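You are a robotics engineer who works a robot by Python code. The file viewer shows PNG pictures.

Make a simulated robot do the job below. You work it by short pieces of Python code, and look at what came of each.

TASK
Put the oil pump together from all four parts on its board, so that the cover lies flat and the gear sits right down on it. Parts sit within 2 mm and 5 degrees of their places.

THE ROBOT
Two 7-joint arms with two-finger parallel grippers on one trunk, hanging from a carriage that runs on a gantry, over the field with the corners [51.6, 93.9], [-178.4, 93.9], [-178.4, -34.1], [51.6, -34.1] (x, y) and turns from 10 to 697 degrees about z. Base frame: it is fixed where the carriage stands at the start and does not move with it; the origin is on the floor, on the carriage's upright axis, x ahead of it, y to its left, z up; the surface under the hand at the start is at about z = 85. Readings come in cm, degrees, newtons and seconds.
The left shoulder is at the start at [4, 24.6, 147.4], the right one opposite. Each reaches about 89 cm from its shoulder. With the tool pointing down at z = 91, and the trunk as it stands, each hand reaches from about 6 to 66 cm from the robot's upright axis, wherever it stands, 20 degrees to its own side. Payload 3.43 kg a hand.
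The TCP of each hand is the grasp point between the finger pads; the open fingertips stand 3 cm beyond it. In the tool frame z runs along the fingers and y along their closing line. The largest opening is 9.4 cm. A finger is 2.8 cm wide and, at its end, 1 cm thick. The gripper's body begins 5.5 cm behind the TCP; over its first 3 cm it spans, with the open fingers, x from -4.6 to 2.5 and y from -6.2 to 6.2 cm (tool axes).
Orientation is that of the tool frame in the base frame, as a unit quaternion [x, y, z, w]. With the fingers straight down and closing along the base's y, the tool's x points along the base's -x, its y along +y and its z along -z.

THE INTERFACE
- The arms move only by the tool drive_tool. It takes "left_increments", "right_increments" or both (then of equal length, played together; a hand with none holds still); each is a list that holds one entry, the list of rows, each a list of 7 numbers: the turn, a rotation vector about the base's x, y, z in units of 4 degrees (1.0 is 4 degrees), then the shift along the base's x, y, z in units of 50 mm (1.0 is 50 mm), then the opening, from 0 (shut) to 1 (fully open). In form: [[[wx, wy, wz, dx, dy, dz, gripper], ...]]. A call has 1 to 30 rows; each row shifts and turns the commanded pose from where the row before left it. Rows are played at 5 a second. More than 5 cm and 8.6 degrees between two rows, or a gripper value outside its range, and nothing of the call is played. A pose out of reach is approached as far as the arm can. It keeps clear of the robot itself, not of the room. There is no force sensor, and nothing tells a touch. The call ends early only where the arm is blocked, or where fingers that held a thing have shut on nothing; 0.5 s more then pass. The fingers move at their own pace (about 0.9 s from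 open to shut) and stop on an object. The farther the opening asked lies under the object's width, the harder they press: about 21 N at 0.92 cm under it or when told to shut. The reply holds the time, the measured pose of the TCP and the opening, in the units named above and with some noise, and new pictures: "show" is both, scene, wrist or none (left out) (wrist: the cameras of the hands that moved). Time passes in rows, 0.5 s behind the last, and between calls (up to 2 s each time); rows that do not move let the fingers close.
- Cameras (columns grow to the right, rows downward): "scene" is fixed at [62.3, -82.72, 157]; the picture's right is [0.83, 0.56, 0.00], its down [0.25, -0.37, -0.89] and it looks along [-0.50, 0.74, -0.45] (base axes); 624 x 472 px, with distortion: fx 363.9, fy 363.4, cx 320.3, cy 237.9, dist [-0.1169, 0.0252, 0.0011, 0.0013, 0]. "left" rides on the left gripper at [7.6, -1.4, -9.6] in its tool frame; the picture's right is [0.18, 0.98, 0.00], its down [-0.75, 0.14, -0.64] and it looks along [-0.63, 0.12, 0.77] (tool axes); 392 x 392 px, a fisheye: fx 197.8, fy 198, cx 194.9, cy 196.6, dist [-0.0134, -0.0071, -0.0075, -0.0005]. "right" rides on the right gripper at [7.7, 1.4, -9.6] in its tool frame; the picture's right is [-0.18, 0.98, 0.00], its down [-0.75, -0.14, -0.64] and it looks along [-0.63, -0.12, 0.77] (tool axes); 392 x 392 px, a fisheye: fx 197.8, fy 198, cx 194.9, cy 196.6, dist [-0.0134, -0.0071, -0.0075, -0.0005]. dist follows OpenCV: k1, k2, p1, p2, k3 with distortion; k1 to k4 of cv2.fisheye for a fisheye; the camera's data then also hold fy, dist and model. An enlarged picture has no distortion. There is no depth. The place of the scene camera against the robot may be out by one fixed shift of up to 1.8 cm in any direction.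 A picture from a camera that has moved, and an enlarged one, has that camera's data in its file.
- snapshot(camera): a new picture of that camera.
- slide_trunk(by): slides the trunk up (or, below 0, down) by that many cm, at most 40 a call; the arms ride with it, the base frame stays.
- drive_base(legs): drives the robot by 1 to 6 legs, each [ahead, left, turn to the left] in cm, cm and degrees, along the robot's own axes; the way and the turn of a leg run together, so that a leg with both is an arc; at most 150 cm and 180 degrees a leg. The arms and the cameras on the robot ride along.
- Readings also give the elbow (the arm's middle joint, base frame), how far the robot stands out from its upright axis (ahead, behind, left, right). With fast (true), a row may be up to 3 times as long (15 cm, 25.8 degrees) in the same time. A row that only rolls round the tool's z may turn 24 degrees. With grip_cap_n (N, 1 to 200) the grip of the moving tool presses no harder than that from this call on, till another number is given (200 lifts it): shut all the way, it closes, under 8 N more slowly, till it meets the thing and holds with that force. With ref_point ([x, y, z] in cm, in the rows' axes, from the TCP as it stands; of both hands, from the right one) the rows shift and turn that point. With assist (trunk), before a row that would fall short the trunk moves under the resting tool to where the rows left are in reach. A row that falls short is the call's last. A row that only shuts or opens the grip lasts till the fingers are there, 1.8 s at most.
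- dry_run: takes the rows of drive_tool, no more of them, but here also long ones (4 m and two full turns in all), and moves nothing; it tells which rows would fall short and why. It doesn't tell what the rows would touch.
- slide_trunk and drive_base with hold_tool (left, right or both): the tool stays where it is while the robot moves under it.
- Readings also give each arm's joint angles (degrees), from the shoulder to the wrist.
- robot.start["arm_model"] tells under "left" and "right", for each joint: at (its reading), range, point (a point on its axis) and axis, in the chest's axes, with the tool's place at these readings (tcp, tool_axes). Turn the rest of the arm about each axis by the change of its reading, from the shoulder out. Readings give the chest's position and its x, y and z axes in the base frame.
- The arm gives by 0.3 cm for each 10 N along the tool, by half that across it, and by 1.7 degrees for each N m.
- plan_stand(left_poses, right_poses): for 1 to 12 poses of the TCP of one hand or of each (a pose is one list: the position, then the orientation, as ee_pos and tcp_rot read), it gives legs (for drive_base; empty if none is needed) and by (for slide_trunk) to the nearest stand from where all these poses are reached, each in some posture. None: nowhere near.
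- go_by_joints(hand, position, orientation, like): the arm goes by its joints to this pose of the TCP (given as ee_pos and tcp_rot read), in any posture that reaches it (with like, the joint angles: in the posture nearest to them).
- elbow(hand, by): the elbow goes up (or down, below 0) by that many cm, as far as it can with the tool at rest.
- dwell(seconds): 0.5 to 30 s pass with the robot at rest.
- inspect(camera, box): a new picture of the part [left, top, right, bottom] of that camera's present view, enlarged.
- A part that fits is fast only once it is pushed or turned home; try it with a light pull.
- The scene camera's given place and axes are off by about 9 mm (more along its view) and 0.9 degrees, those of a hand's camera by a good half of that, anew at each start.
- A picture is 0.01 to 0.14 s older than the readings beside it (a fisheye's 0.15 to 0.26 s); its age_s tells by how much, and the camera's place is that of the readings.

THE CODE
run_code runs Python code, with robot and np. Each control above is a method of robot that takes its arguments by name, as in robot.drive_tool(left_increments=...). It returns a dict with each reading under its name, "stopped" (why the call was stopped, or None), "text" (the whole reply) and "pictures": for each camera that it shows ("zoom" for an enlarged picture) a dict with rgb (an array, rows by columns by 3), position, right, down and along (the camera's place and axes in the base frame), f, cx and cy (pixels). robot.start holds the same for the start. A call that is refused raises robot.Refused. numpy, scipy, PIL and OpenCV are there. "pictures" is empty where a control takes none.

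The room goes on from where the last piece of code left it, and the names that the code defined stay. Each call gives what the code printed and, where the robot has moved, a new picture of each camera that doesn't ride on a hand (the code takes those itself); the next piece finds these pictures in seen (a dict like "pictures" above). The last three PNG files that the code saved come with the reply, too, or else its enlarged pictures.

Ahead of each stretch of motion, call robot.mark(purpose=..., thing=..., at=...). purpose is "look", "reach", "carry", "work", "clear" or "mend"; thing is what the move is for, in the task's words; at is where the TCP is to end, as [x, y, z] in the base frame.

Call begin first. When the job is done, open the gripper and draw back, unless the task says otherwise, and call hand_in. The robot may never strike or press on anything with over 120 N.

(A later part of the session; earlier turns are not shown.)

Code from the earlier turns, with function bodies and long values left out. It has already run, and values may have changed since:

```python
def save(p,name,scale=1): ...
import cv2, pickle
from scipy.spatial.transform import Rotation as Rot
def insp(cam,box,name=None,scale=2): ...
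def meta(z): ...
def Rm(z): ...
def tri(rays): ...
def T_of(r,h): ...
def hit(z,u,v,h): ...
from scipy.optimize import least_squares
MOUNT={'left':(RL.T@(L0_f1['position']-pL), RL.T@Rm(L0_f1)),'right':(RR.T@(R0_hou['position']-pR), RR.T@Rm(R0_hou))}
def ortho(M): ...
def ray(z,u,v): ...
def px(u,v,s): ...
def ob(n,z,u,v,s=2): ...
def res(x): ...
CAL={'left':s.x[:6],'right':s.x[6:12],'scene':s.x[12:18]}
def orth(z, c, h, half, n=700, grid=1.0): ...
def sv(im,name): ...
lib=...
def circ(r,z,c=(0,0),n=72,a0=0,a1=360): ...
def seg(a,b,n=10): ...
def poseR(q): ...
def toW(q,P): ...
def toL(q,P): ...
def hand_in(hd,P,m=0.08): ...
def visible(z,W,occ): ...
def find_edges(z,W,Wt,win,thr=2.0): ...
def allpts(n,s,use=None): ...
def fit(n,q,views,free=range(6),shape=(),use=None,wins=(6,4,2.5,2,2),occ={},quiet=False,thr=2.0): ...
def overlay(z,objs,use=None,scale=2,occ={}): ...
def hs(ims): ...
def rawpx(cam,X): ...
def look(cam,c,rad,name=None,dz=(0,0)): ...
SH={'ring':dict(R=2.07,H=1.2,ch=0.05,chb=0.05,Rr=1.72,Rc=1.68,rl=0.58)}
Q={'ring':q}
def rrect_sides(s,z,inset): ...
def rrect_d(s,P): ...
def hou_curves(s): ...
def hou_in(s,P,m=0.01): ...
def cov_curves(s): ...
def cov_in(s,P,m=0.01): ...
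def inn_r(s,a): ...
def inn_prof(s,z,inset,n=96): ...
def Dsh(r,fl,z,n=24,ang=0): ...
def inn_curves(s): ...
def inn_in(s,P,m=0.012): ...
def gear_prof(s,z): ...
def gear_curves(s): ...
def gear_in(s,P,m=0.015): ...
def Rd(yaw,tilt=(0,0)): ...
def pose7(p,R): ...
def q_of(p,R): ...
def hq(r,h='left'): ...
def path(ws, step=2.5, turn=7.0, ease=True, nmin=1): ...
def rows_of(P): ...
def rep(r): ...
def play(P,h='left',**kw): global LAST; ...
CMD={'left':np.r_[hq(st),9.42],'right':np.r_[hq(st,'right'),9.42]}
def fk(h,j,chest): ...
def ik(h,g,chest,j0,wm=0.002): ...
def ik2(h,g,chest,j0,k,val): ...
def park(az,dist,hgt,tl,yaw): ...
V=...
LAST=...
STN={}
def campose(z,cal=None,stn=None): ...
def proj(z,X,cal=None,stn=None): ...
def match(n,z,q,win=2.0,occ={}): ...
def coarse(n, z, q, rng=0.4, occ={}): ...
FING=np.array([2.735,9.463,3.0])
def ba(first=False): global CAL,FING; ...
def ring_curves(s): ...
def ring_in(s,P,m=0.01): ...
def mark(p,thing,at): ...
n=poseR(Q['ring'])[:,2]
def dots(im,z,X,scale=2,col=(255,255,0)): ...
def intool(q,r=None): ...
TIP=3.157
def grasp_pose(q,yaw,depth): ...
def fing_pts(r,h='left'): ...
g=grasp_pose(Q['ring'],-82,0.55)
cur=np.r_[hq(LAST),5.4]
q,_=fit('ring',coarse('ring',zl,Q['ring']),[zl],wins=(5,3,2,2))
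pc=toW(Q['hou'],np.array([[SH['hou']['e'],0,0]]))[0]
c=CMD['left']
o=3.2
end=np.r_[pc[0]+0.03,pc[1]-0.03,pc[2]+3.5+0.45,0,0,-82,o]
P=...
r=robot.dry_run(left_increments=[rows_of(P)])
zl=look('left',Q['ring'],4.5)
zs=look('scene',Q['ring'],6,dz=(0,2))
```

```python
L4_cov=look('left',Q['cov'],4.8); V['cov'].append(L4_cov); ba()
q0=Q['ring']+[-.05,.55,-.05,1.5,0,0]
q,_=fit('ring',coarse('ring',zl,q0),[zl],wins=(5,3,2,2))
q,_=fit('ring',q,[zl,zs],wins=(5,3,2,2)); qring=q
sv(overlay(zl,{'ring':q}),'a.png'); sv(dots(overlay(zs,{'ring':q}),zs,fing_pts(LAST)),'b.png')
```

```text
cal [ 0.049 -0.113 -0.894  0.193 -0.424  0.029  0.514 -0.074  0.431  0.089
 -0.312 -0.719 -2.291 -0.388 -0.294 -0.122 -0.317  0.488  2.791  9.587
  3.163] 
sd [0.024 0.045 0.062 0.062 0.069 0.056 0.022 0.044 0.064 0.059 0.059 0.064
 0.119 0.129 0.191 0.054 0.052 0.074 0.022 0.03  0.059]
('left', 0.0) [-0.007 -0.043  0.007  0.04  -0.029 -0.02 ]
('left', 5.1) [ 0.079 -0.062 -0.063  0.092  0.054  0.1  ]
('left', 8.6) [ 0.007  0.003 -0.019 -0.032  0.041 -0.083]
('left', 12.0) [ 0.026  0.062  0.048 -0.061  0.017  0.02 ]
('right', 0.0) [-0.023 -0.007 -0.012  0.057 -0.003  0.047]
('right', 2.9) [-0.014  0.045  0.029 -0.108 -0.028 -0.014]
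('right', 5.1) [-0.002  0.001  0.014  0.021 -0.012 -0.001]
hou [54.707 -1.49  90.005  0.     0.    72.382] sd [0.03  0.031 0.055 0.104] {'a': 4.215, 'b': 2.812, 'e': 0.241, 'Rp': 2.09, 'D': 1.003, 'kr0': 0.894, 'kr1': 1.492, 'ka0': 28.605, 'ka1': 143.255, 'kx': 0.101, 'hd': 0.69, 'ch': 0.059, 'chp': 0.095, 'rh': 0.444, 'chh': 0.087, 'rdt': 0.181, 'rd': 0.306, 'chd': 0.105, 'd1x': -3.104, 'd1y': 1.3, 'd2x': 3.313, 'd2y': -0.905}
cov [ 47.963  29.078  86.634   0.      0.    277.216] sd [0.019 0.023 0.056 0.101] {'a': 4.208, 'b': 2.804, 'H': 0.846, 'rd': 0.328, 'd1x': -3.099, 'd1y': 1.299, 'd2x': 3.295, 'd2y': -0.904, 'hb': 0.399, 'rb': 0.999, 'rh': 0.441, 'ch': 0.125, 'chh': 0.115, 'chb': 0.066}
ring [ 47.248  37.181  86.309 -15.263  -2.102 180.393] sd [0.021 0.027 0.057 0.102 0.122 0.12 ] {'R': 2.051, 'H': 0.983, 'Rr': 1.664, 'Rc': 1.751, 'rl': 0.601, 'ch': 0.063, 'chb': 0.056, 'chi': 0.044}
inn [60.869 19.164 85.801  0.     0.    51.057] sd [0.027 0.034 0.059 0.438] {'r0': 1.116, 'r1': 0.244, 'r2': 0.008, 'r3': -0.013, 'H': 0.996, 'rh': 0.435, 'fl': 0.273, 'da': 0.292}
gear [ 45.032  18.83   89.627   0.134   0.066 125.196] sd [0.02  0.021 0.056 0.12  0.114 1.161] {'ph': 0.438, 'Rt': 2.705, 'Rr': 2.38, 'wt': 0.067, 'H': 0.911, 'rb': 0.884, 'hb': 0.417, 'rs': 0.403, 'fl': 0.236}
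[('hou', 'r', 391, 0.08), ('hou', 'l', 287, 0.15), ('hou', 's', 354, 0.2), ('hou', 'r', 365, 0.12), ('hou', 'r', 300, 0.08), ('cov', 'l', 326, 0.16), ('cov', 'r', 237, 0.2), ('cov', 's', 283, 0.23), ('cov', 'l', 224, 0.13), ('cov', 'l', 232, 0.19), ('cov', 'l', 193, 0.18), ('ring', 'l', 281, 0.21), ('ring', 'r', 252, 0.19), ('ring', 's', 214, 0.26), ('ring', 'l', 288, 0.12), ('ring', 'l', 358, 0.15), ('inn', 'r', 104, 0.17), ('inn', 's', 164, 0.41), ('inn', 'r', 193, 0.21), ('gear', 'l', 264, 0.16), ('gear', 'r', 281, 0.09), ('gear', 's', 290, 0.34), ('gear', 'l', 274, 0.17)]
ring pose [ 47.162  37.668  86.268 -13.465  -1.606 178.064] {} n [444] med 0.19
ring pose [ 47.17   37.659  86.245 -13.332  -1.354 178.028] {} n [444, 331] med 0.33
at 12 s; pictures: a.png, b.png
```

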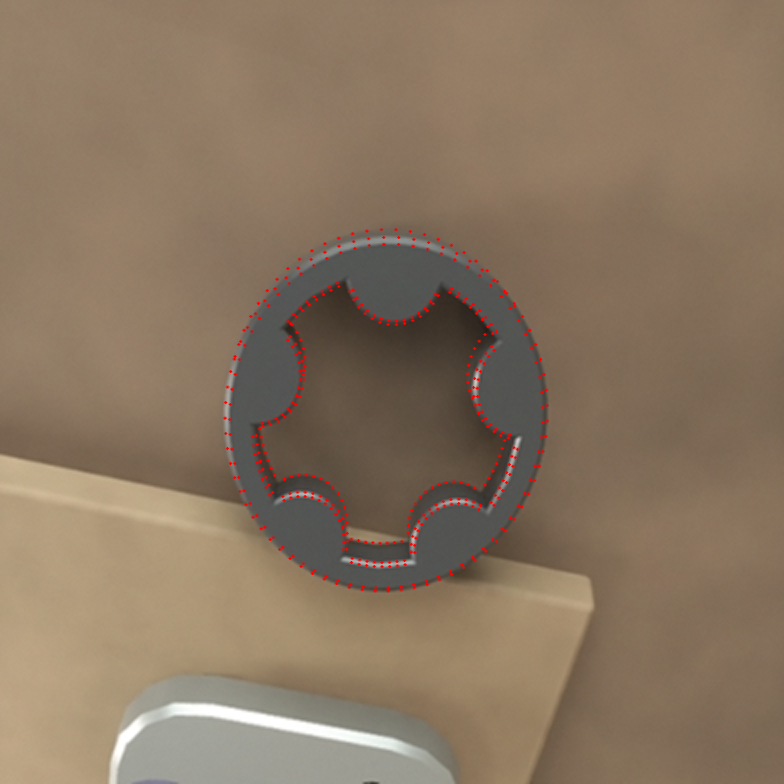

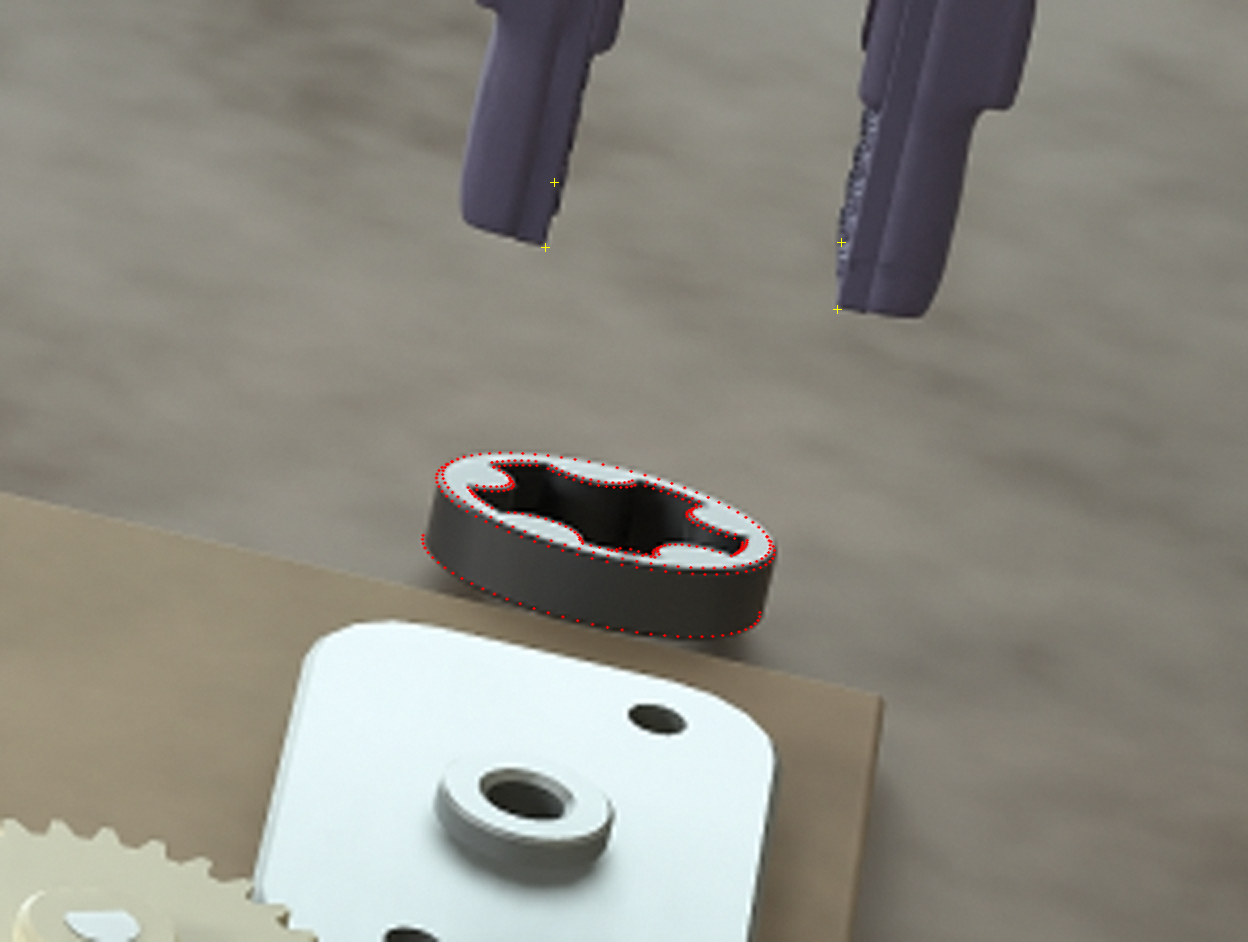

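```python
g=grasp_pose(qring,-82,0.73); n=poseR(qring)[:,2]; cur=np.r_[hq(LAST),5.4]; print(g)
P=path([cur,np.r_[g[:3]+2.2*n,g[3:],5.4],np.r_[g,5.4]],step=1.2)
mark('mend','outer rotor',g); play(P)
zl=look('left',qring,3.0); q,_=fit('ring',coarse('ring',zl,qring),[zl],wins=(5,3,2,2)); h0=intool(q); print('in tool',h0)
if np.abs(h0[:2]).max()<0.2:
    play(np.array([np.r_[g,5.4],np.r_[g,0]]),grip_cap_n=12)
    zl=look('left',qring,3.0); q,_=fit('ring',coarse('ring',zl,qring),[zl],wins=(5,3,2,2)); h1=intool(q); print('in tool',h1)
    zs0=look('scene',qring,4,dz=(0,2))
    up=np.r_[g[:3]+[0,0.1,1.0],g[3:],0]
    mark('carry','outer rotor',[pc[0],pc[1],93.3]); play(path([np.r_[g,0],up],step=0.3))
    zl=look('left',qring+[0,.1,1,0,0,0],3.0); q,_=fit('ring',coarse('ring',zl,qring+[0,.1,1,0,0,0]),[zl],wins=(5,3,2,2)); h2=intool(q); print('in tool',h2)
    zs=look('scene',qring,4,dz=(0,2))
    sv(overlay(zl,{'ring':q}),'a.png'); sv(hs([zs0['rgb'],zs['rgb']]),'b.png')
```

```text
[ 47.113  38.218  88.606 -13.332  -1.354 -82.   ]
stopped None t 13.9
left [ 47.13   38.18   88.67  -13.155  -1.662 -81.916] w 5.39 [78.3, 60.3, -107.7, 86.8, -54.6, 6.8, 34.6]
right [ 44.44  -15.09  101.75   19.733 -15.38   61.907] w 9.42 [60.0, 51.4, -67.0, 120.0, -72.2, -20.5, 85.8]
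chest [0.06, -0.04, 133.25]
ring pose [ 47.33   37.405  86.008 -13.411  -1.845 177.923] {} n [438] med 0.14
in tool [   0.164    0.098   -2.773    0.143   -0.279 -100.178]
stopped None t 15.6
left [ 47.13   38.22   88.66  -13.339  -1.35  -81.916] w 4.0 [78.2, 60.2, -107.7, 86.4, -54.8, 7.3, 34.4]
right [ 44.45  -15.08  101.75   19.733 -15.38   61.907] w 9.42 [60.0, 51.4, -67.0, 120.0, -72.2, -20.5, 85.8]
chest [0.06, -0.03, 133.25]
ring pose [ 47.215  37.655  86.266 -13.34   -1.598 177.901] {} n [404] med 0.16
in tool [   0.001    0.027   -2.461    0.243   -0.036 -100.211]
stopped None t 16.9
left [ 47.06   38.38   89.57  -13.339  -1.35  -81.916] w 4.03 [79.1, 61.1, -107.2, 87.6, -55.9, 7.3, 34.6]
right [ 44.44  -15.08  101.75   19.733 -15.38   61.907] w 9.42 [60.0, 51.4, -67.0, 120.0, -72.2, -20.5, 85.8]
chest [0.05, -0.03, 133.25]
ring pose [ 47.032  37.747  87.325 -13.243  -1.562 177.87 ] {} n [409] med 0.15
in tool [   0.085   -0.095   -2.329    0.222    0.065 -100.239]
at 17 s; pictures: scene, a.png, b.png
```

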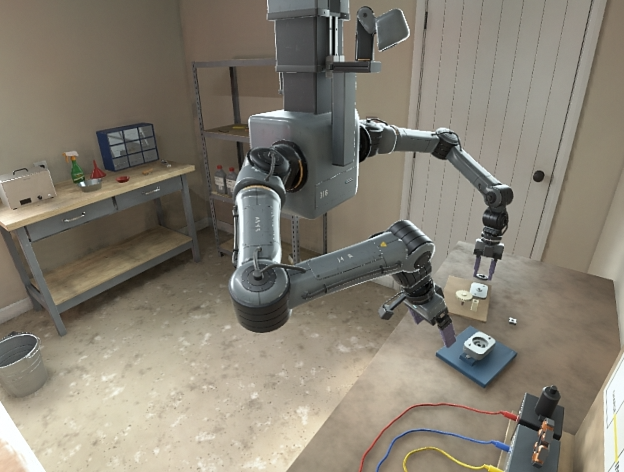

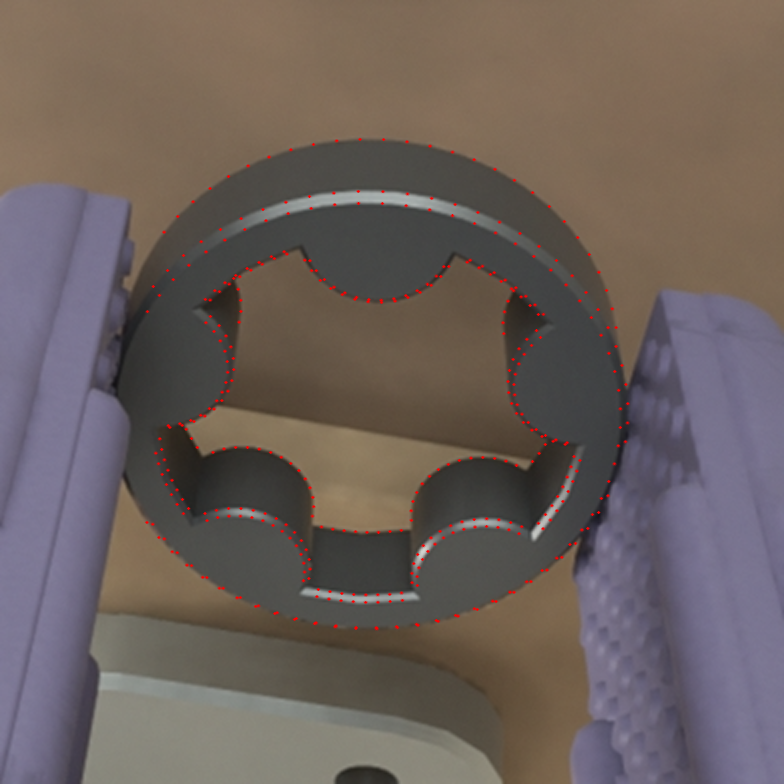

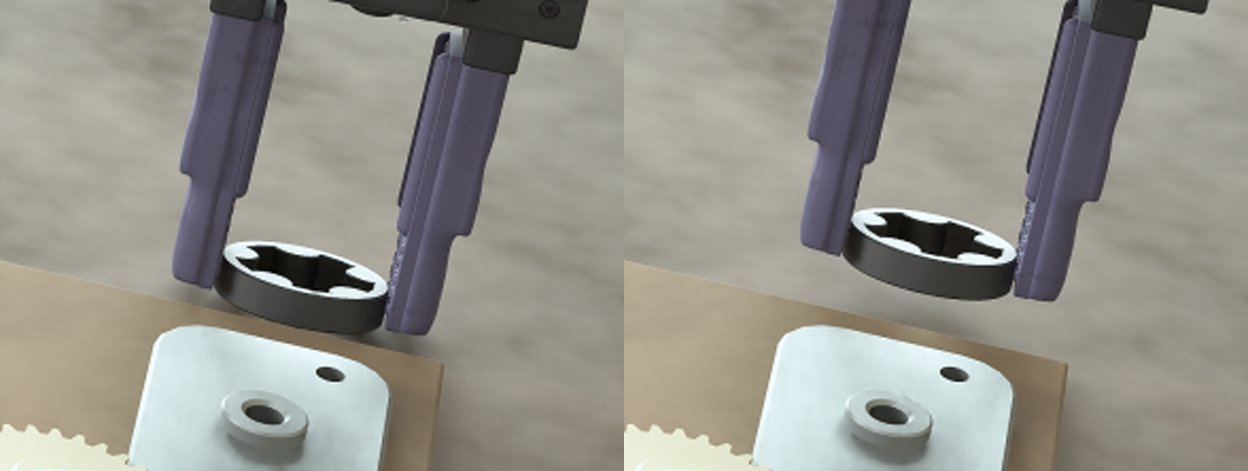

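```python
ms={}
for z in [z for vs in V.values() for z in vs]+[zl]:
    if z['cam']=='left':
        p,R,_=z['hands']['left']; ms[z['t']]=np.r_[R.T@(z['position']-p),Rot.from_matrix(R.T@ortho(Rm(z))@ortho(MOUNT['left'][1]).T).as_rotvec(degrees=True)]
print(np.array(list(ms.values())))
def incam(q,z):
    # part in the hand's frame, from the camera alone (free of the noise of the readings)
    p,R=campose(z); c=CAL['left']; M=ortho(MOUNT['left'][1]); pm=np.array([7.68,-1.41,-9.58])+M@c[:3]; Mm=M@Rot.from_rotvec(np.radians(c[3:])).as_matrix(); F=np.diag([-1.,1,-1])
    return q_of(F@(pm+Mm@R.T@(q[:3]-p)),F@Mm@R.T@poseR(q))
held=incam(q,zl); print(held)
c=CMD['left']; o=0
pc=toW(Q['hou'],np.array([[SH['hou']['e'],0,0]]))[0]
end=np.r_[pc[0],pc[1],pc[2]+3.4+0.55,0,0,-82,o]
P=path([c,np.r_[c[:3]+[0,0,2.0],c[3:6],o],[48.3,33,96.0,-8,-.8,-82,o],[51.5,18,97.3,-3,-.3,-82,o],[pc[0]-.3,pc[1]+2,97.0,0,0,-82,o],end+[0,0,1.5,0,0,0,0],end],step=2.1)
P=np.vstack([P,P[-1]]); print(len(P))
mark('carry','outer rotor',end-[0,0,.8,0,0,0,0]); play(P)
zl=look('left',pc,5); zr=look('right',pc,5); zs=look('scene',pc,5,dz=(0,2))
sv(hs([overlay(z,{'hou':Q['hou']}) for z in(zl,zr)]),'a.png')
```

```text
[[ 7.74  -1.36  -9.63   0.     0.     0.   ]
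 [ 7.65  -1.57  -9.66  -0.03  -0.077 -0.083]
 [ 7.644 -1.369 -9.549 -0.145 -0.014  0.029]
 [ 7.749 -1.425 -9.669 -0.111 -0.167 -0.145]
 [ 7.528 -1.418 -9.747  0.073  0.02   0.057]]
[  -0.064   -0.063   -2.491    0.294    0.045 -100.182]
29
stopped None t 22.8
left [ 54.85   -1.26   93.97   -0.225  -0.26  -81.811] w 4.03 [86.4, -3.3, -111.8, 57.3, -69.4, 8.2, 70.9]
right [ 44.45  -15.07  101.75   19.733 -15.38   61.907] w 9.42 [60.1, 51.4, -66.9, 120.0, -72.3, -20.5, 85.9]
chest [-0.03, 0.01, 133.24]
at 23 s; pictures: scene, a.png
```

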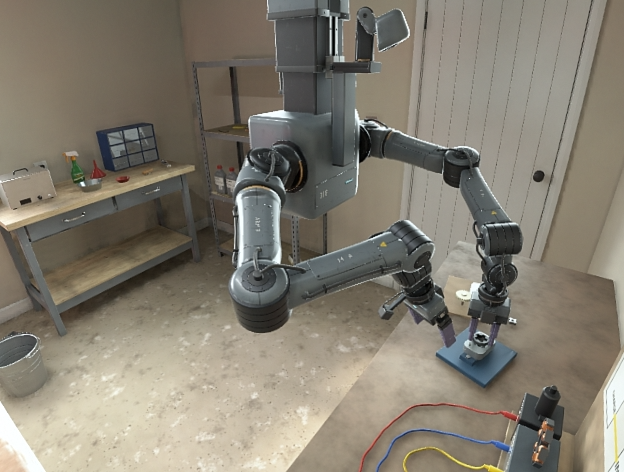

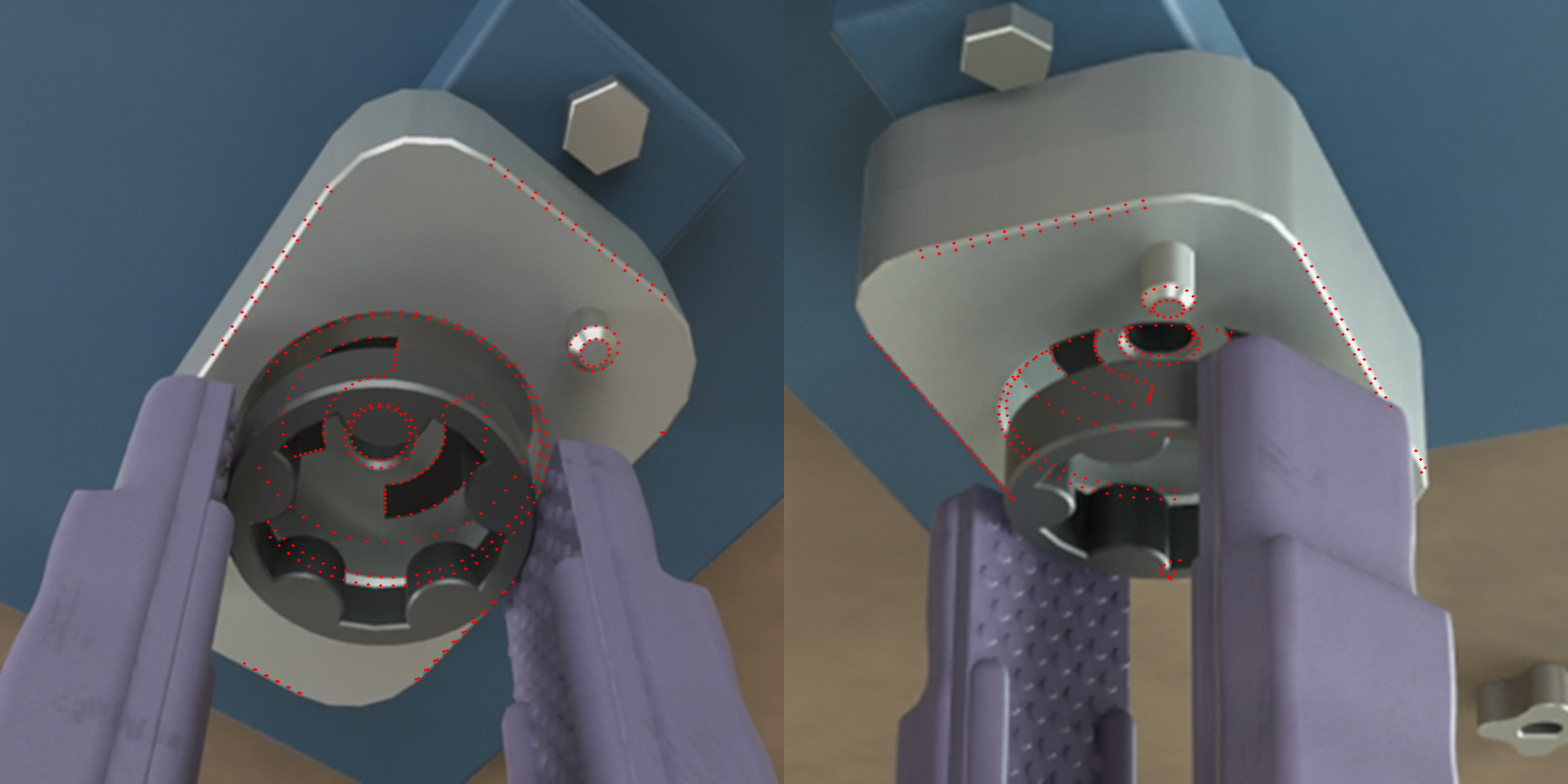

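```python
lib6=r'''
def register(z,objs,occ={},wins=(4,3,2,2),prior=(.1,.1,.1,.12,.12,.12)):
    # small correction of this camera's place so that the fixed things fall on their edges
    key=(z['cam'],z['t']); STN.setdefault(key,np.zeros(6))
    for win in wins:
        M=[]
        for n,q in objs.items():
            e,nn,ok=match(n,z,q,win,{**objs,**occ}); M.append((toW(q,allpts(n,SH[n]))[ok],e,nn))
        def r(x):
            d=np.concatenate([((proj(z,W,None,{key:x})-e)*nn).sum(1) for W,e,nn in M]); k=max(.5,win/4)
            return np.r_[np.sign(d)*np.sqrt(np.log1p((d/k)**2))*k,x/np.array(prior)]
        so=least_squares(r,STN[key]); STN[key]=so.x
    print('reg',key,so.x,len(so.fun)-6,round(float(np.median(abs(so.fun[:-6]))),2))
def held_world(held,r=None):
    h=hq(r or LAST); return q_of(toW(h,held[None,:3])[0],poseR(h)@poseR(held))
def move_part(q,qt,c=None):
    # hand pose that takes the held part from pose q to pose qt
    c=CMD['left'] if c is None else c; D=poseR(qt)@poseR(q).T
    o=q_of(np.array(qt[:3])+D@(c[:3]-q[:3]),D@poseR(c)); o[5]=c[5]+(o[5]-c[5]+180)%360-180; return o
'''
exec(lib6)
q=held_world(held); H={'hou':Q['hou']}
for z in(zl,zr,zs): register(z,H,{'ring':q})
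zl2=look('left',q,2.8); zr2=look('right',q,2.8,dz=(0,-1))
for vs in([zl2],[zr2],[zl2,zr2],[zl2,zs],[zl2,zr2,zs]):
    qq,_=fit('ring',q,vs,wins=(6,4,3,2,2),occ=H)
q=qq; print('pocket',pc,'offset',q[:3]-pc,'held',incam(q,zl2))
sv(hs([dots(overlay(z,{'ring':q,**H}),z,fing_pts(LAST)) for z in(zl2,zr2)]),'a.png'); sv(dots(overlay(zs,{'ring':q,**H}),zs,fing_pts(LAST)),'b.png')
```

```text
reg ('left', 22.8) [ 0.012 -0.016  0.053  0.024 -0.01   0.019] 187 0.09
reg ('right', 22.8) [ 0.014  0.02  -0.032 -0.039 -0.02   0.032] 179 0.11
reg ('scene', 22.8) [-0.037 -0.005 -0.026  0.01   0.019  0.017] 186 0.21
ring pose [ 54.701  -1.264  91.64    3.501  -2.182 179.073] {} n [206] med 0.65
ring pose [ 54.608  -1.475  91.556  -0.314  -0.682 177.768] {} n [195] med 0.22
ring pose [ 54.717  -1.36   91.475   0.118  -0.303 177.988] {} n [215, 198] med 0.46
ring pose [ 54.697  -1.405  91.487  -0.314  -0.543 177.833] {} n [367, 356] med 0.31
ring pose [ 54.695  -1.404  91.489  -0.364  -0.591 177.837] {} n [367, 203, 358] med 0.33
pocket [54.78  -1.26  90.005] offset [-0.085 -0.144  1.483] held [  -0.038   -0.054   -2.529    0.33    -0.126 -100.226]
at 23 s; pictures: a.png, b.png
```

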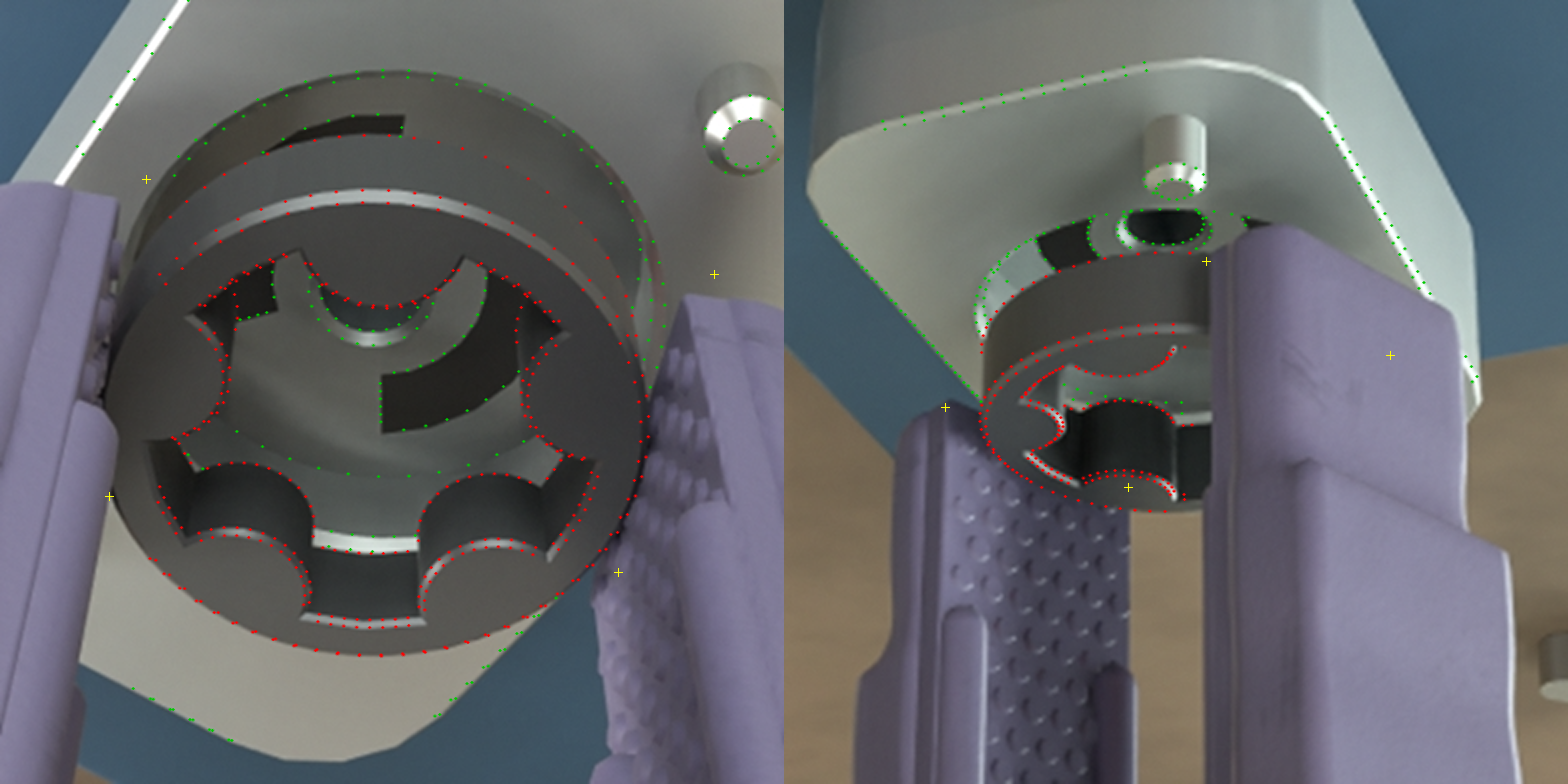

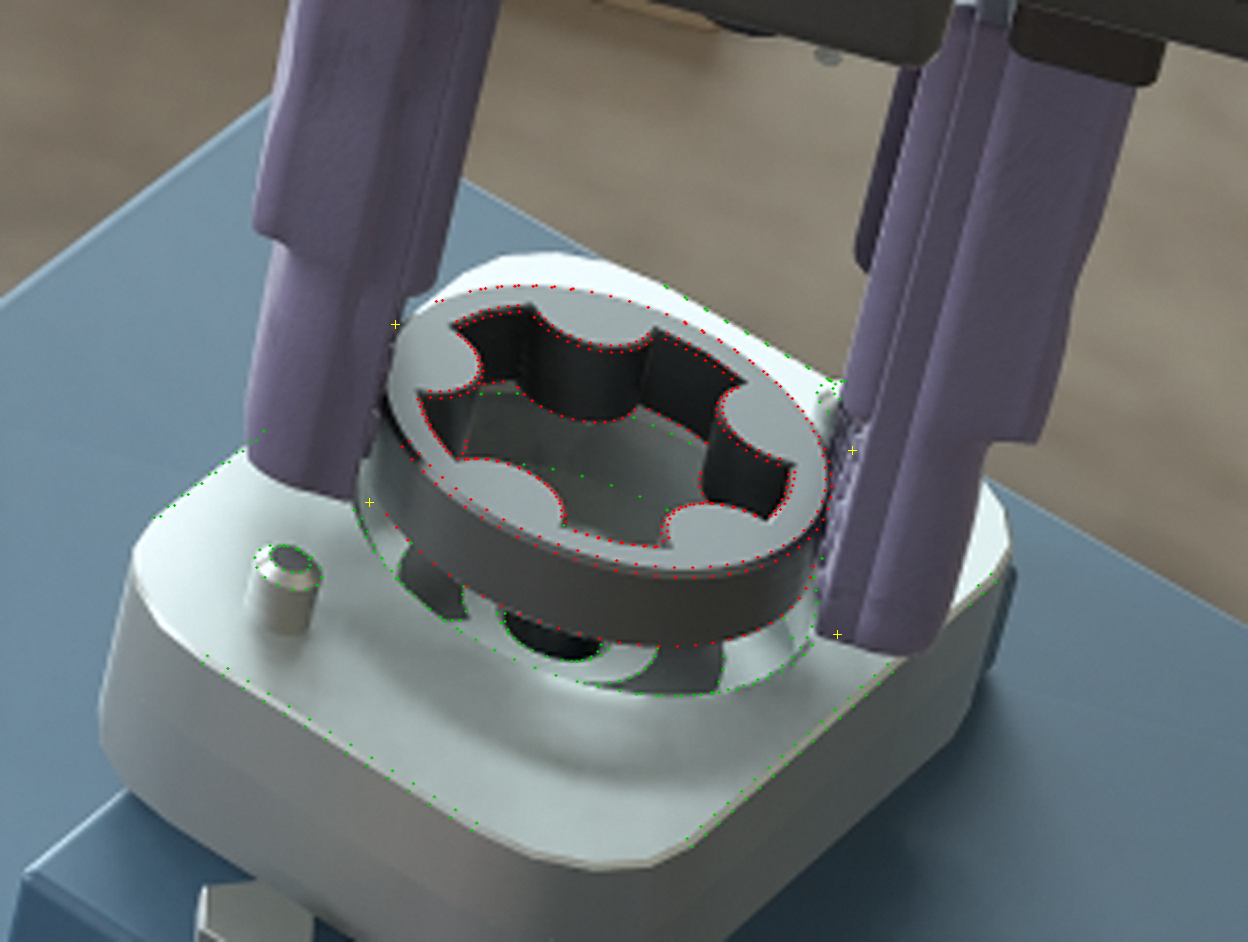

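```python
c=CMD['left']
a=move_part(q,[pc[0],pc[1],pc[2]+1.2,0,0,q[5]]); qt=np.array([pc[0],pc[1],pc[2]+0.76,0,0,q[5]]); b=move_part(q,qt)
P=np.array([c,np.r_[(a+c[:6])/2,0],np.r_[a,0],np.r_[(a+b)/2,0],np.r_[b,0],np.r_[b,0]])
mark('carry','outer rotor',b); play(P)
def views(c,rad=5):
    return look('left',c,rad),look('right',c,rad),look('scene',c,rad,dz=(0,2))
zl,zr,zs=views(pc)
for z in(zl,zr,zs): register(z,H,{'ring':qt})
zl2=look('left',qt,2.8); zr2=look('right',qt,2.8,dz=(0,-1))
q,_=fit('ring',qt,[zl2,zr2,zs],wins=(6,4,3,2,2),occ=H); print('offset',q[:3]-pc,'held',incam(q,zl2))
sv(hs([overlay(z,{'ring':q,**H}) for z in(zl2,zr2)]),'a.png'); sv(overlay(zs,{'ring':q,**H}),'b.png')
```

```text
stopped None t 24.0
left [ 54.86   -1.26   93.29    0.376   0.432 -81.973] w 4.03 [85.5, -4.6, -112.7, 54.3, -69.6, 9.4, 69.4]
right [ 44.44  -15.1   101.74   19.733 -15.38   61.907] w 9.42 [60.1, 51.4, -66.9, 120.0, -72.3, -20.5, 85.9]
chest [-0.04, 0.0, 133.24]
reg ('left', 24.0) [-0.028  0.05  -0.048 -0.025 -0.049  0.011] 206 0.1
reg ('right', 24.0) [ 0.017  0.072 -0.    -0.013 -0.02   0.023] 103 0.15
reg ('scene', 24.0) [-0.018 -0.011 -0.018  0.005  0.01   0.016] 131 0.23
ring pose [ 54.844  -1.268  90.796   0.506  -0.071 177.908] {} n [391, 131, 321] med 0.49
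offset [ 0.064 -0.008  0.79 ] held [  -0.008   -0.068   -2.574    0.599    0.188 -100.067]
at 24 s; pictures: scene, a.png, b.png
```

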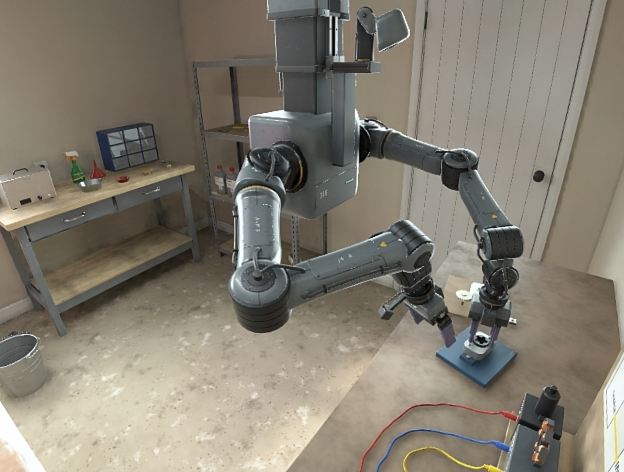

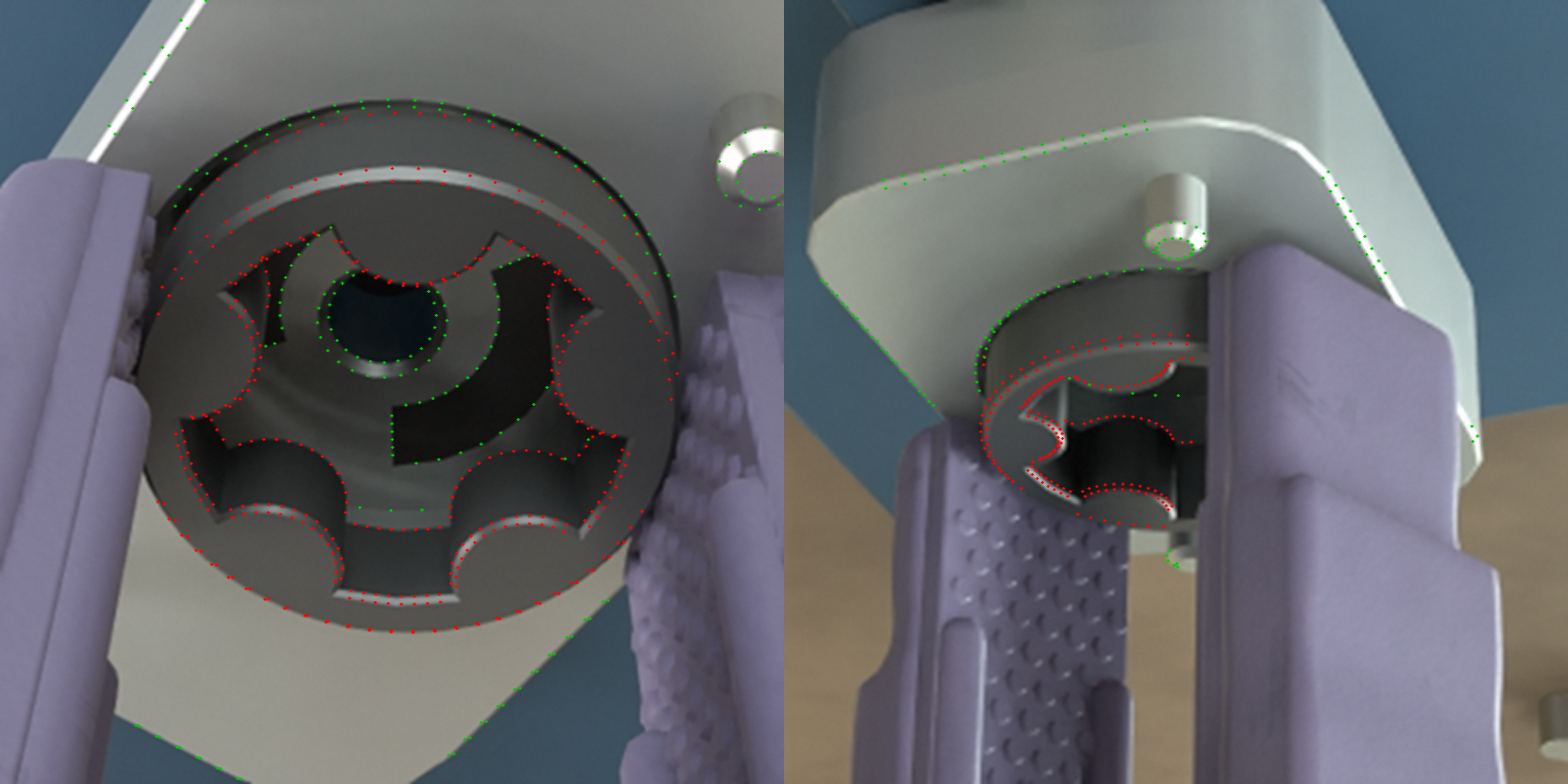

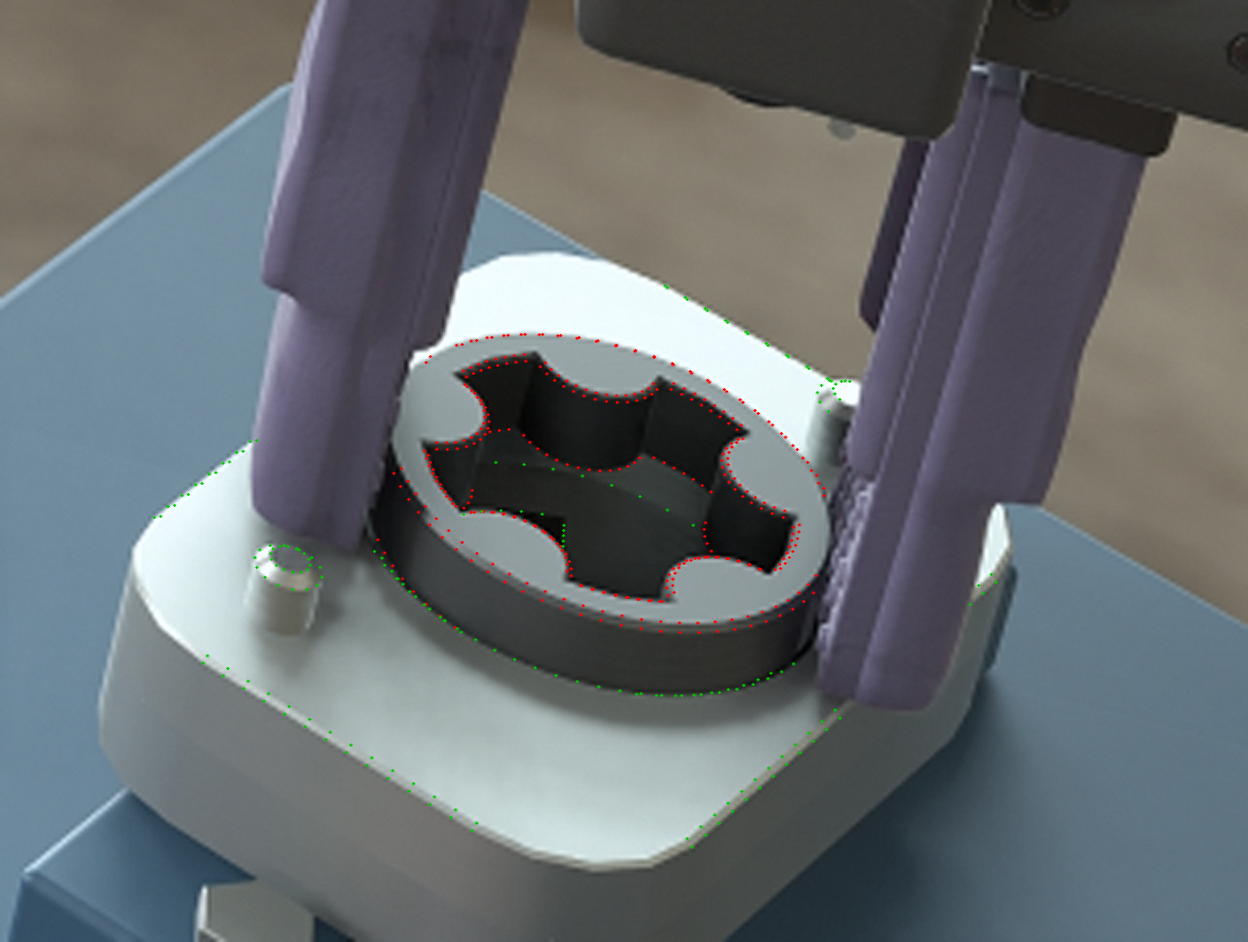

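```python
c=CMD['left']; b=c+[-0.04,0,-0.12,0,0,0,0]; b2=b.copy(); b2[6]=5.0
mark('carry','outer rotor',b); play(np.array([c,b,b,b2,b2]))
zl,zr,zs=views(pc); qt=np.array([*pc,0,0,q[5]])
for z in(zl,zr,zs): register(z,H,{'ring':qt})
zl2=look('left',qt,2.8); zr2=look('right',qt,2.8,dz=(0,-1))
q,_=fit('ring',qt,[zl2,zr2,zs],wins=(8,6,4,3,2,2),occ=H); print('offset',q[:3]-pc)
sv(hs([overlay(z,{'ring':q,**H}) for z in(zl2,zr2)]),'a.png'); sv(overlay(zs,{'ring':q,**H}),'b.png')
```

```text
stopped None t 25.3
left [ 54.94   -1.2    93.21    0.301   0.346 -81.973] w 4.99 [85.5, -4.5, -112.6, 54.4, -69.5, 9.3, 69.4]
right [ 44.46  -15.07  101.75   19.733 -15.38   61.907] w 9.42 [60.1, 51.4, -66.9, 120.0, -72.3, -20.5, 85.9]
chest [-0.02, 0.02, 133.24]
reg ('left', 25.3) [ 0.097 -0.042  0.21   0.008  0.033  0.012] 291 0.11
reg ('right', 25.3) [ 0.011  0.045 -0.016 -0.047 -0.024  0.004] 160 0.14
reg ('scene', 25.3) [-0.041 -0.013 -0.046  0.012  0.017  0.02 ] 255 0.2
ring pose [ 54.752  -1.26   89.989  -0.068  -0.096 178.195] {} n [407, 192, 346] med 0.33
offset [-0.028 -0.    -0.017]
at 25 s; pictures: scene, a.png, b.png
```

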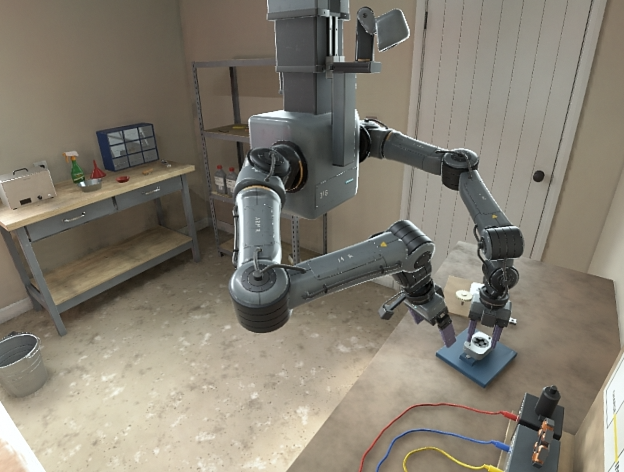

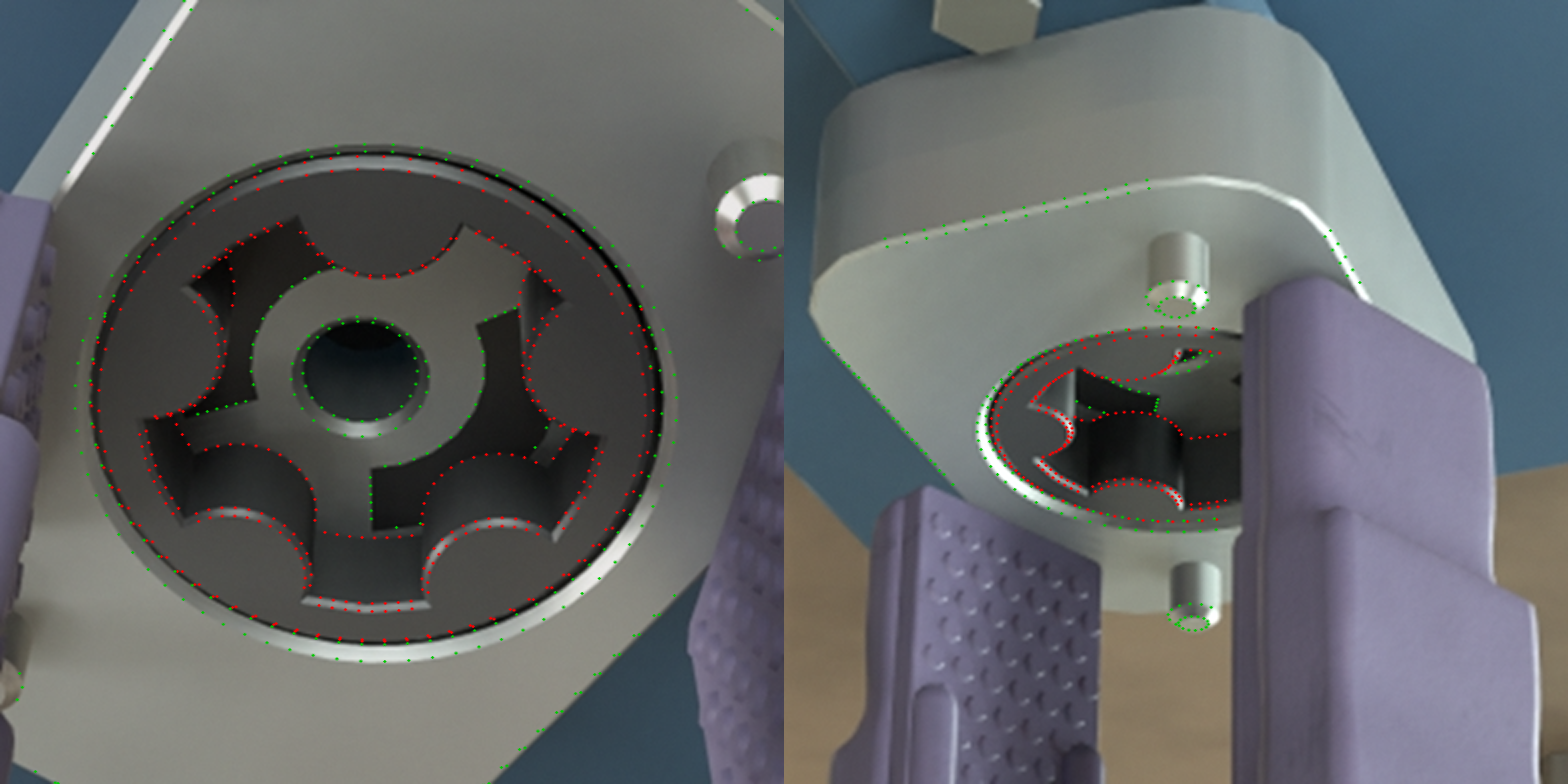

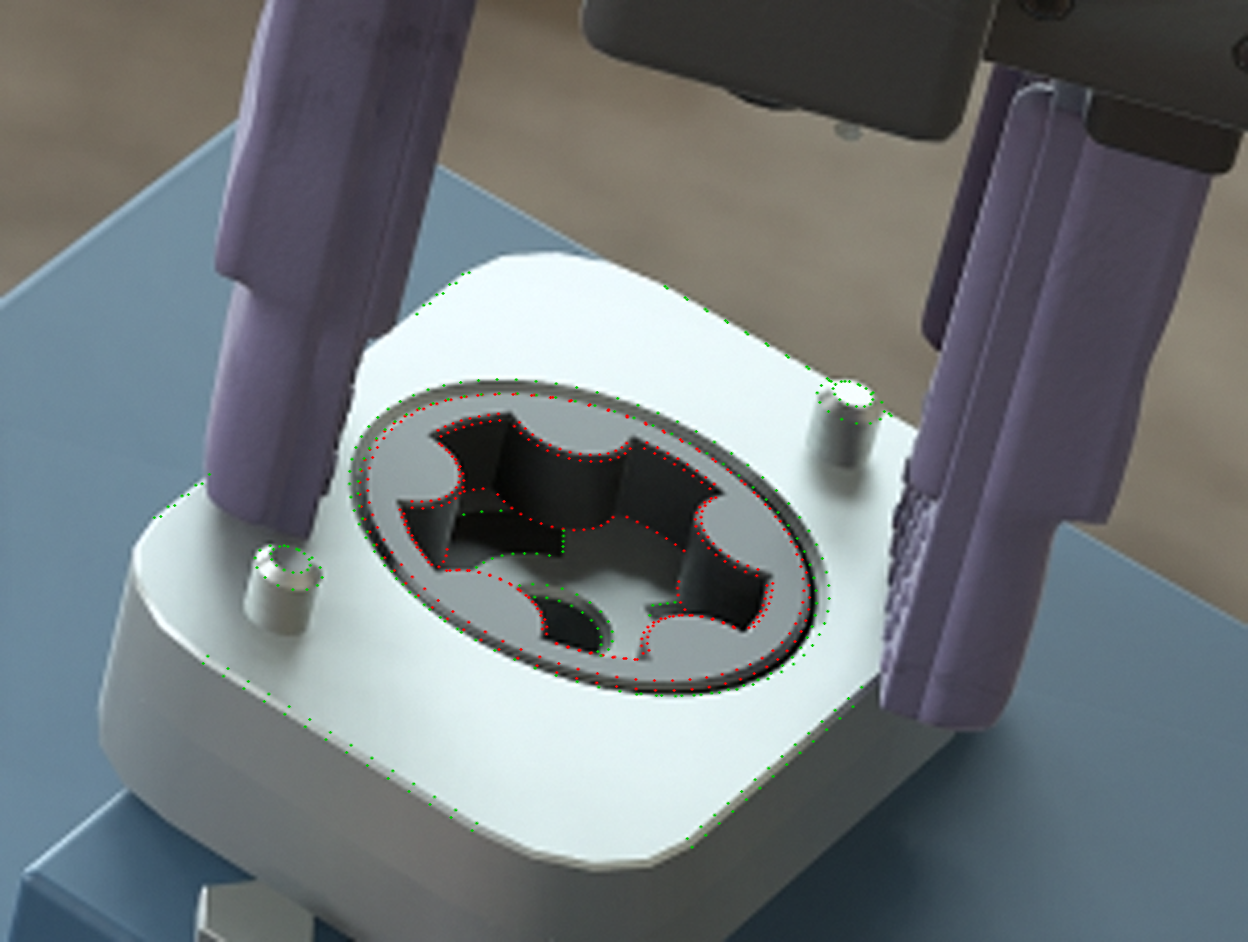

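```python
QR=np.array([q[0],q[1],pc[2]-0.01,0,0,q[5]])
def clear(qi,qr):
    P=toL(qr,toW(qi,inn_prof(SH['inn'],0,0,360))); s=SH['ring']; r=np.hypot(P[:,0],P[:,1]); a=(np.arctan2(P[:,1],P[:,0])+np.pi/5)%(2*np.pi/5)-np.pi/5
    return min((s['Rr']-r).min(),(np.hypot(r*np.cos(a)-s['Rc'],r*np.sin(a))-s['rl']).min())
print([(a,round(clear(np.r_[Q['hou'][:3],0,0,a],QR),3)) for a in range(18,32)])
for z in (zl,zl2,zr,zs): z['occ']={'ring':QR}
RV=[zl,zl2,zr,zr2,zs]
c=CMD['left']; g=grasp_pose(Q['inn'],Q['inn'][5]-135,0.7); hov=np.r_[g+[0,0,2.2,0,0,0],3.6]
P1=path([c,c+[0.1,0.3,2.2,0,0,0,0],[57.8,9,96.2,0,0,-83,3.6],[g[0]-.2,g[1]-.8,93.3,0,0,g[5],3.6],hov],step=2.8)
P1=np.vstack([P1,P1[-1]]); P1[4:,6]=3.6; P1[:4,6]=5.0
r=robot.dry_run(left_increments=[rows_of(P1)]); print(len(P1),r['text'])
if 'short' not in r['text']:
    mark('reach','inner rotor',g); play(P1)
    zl=look('left',Q['inn'],2.6); zr=look('right',Q['inn'],3.5,dz=(-1,3))
    q,_=fit('inn',coarse('inn',zl,Q['inn']),[zl],free=[0,1,2,5],wins=(5,3,2,2))
    sv(hs([dots(overlay(zl,{'inn':q}),zl,fing_pts(LAST)),dots(overlay(zr,{'inn':Q['inn']}),zr,fing_pts(LAST))]),'a.png')
```

```text
[(18, np.float64(-0.046)), (19, np.float64(-0.033)), (20, np.float64(-0.019)), (21, np.float64(-0.006)), (22, np.float64(0.006)), (23, np.float64(0.018)), (24, np.float64(0.023)), (25, np.float64(0.009)), (26, np.float64(-0.005)), (27, np.float64(-0.019)), (28, np.float64(-0.033)), (29, np.float64(-0.047)), (30, np.float64(-0.061)), (31, np.float64(-0.074))]
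14 every row is in reach
stopped None t 28.3
left [ 60.9    19.25   90.43    0.      0.    -84.085] w 3.56 [85.5, 14.8, -119.5, 53.7, -62.1, 13.9, 49.6]
right [ 44.46  -15.06  101.76   19.733 -15.38   61.907] w 9.42 [60.1, 51.4, -66.9, 120.0, -72.3, -20.5, 85.8]
chest [-0.02, 0.02, 133.26]
inn pose [60.756 19.271 85.85   0.     0.    51.276] {} n [289] med 0.61
at 28 s; pictures: scene, a.png
```

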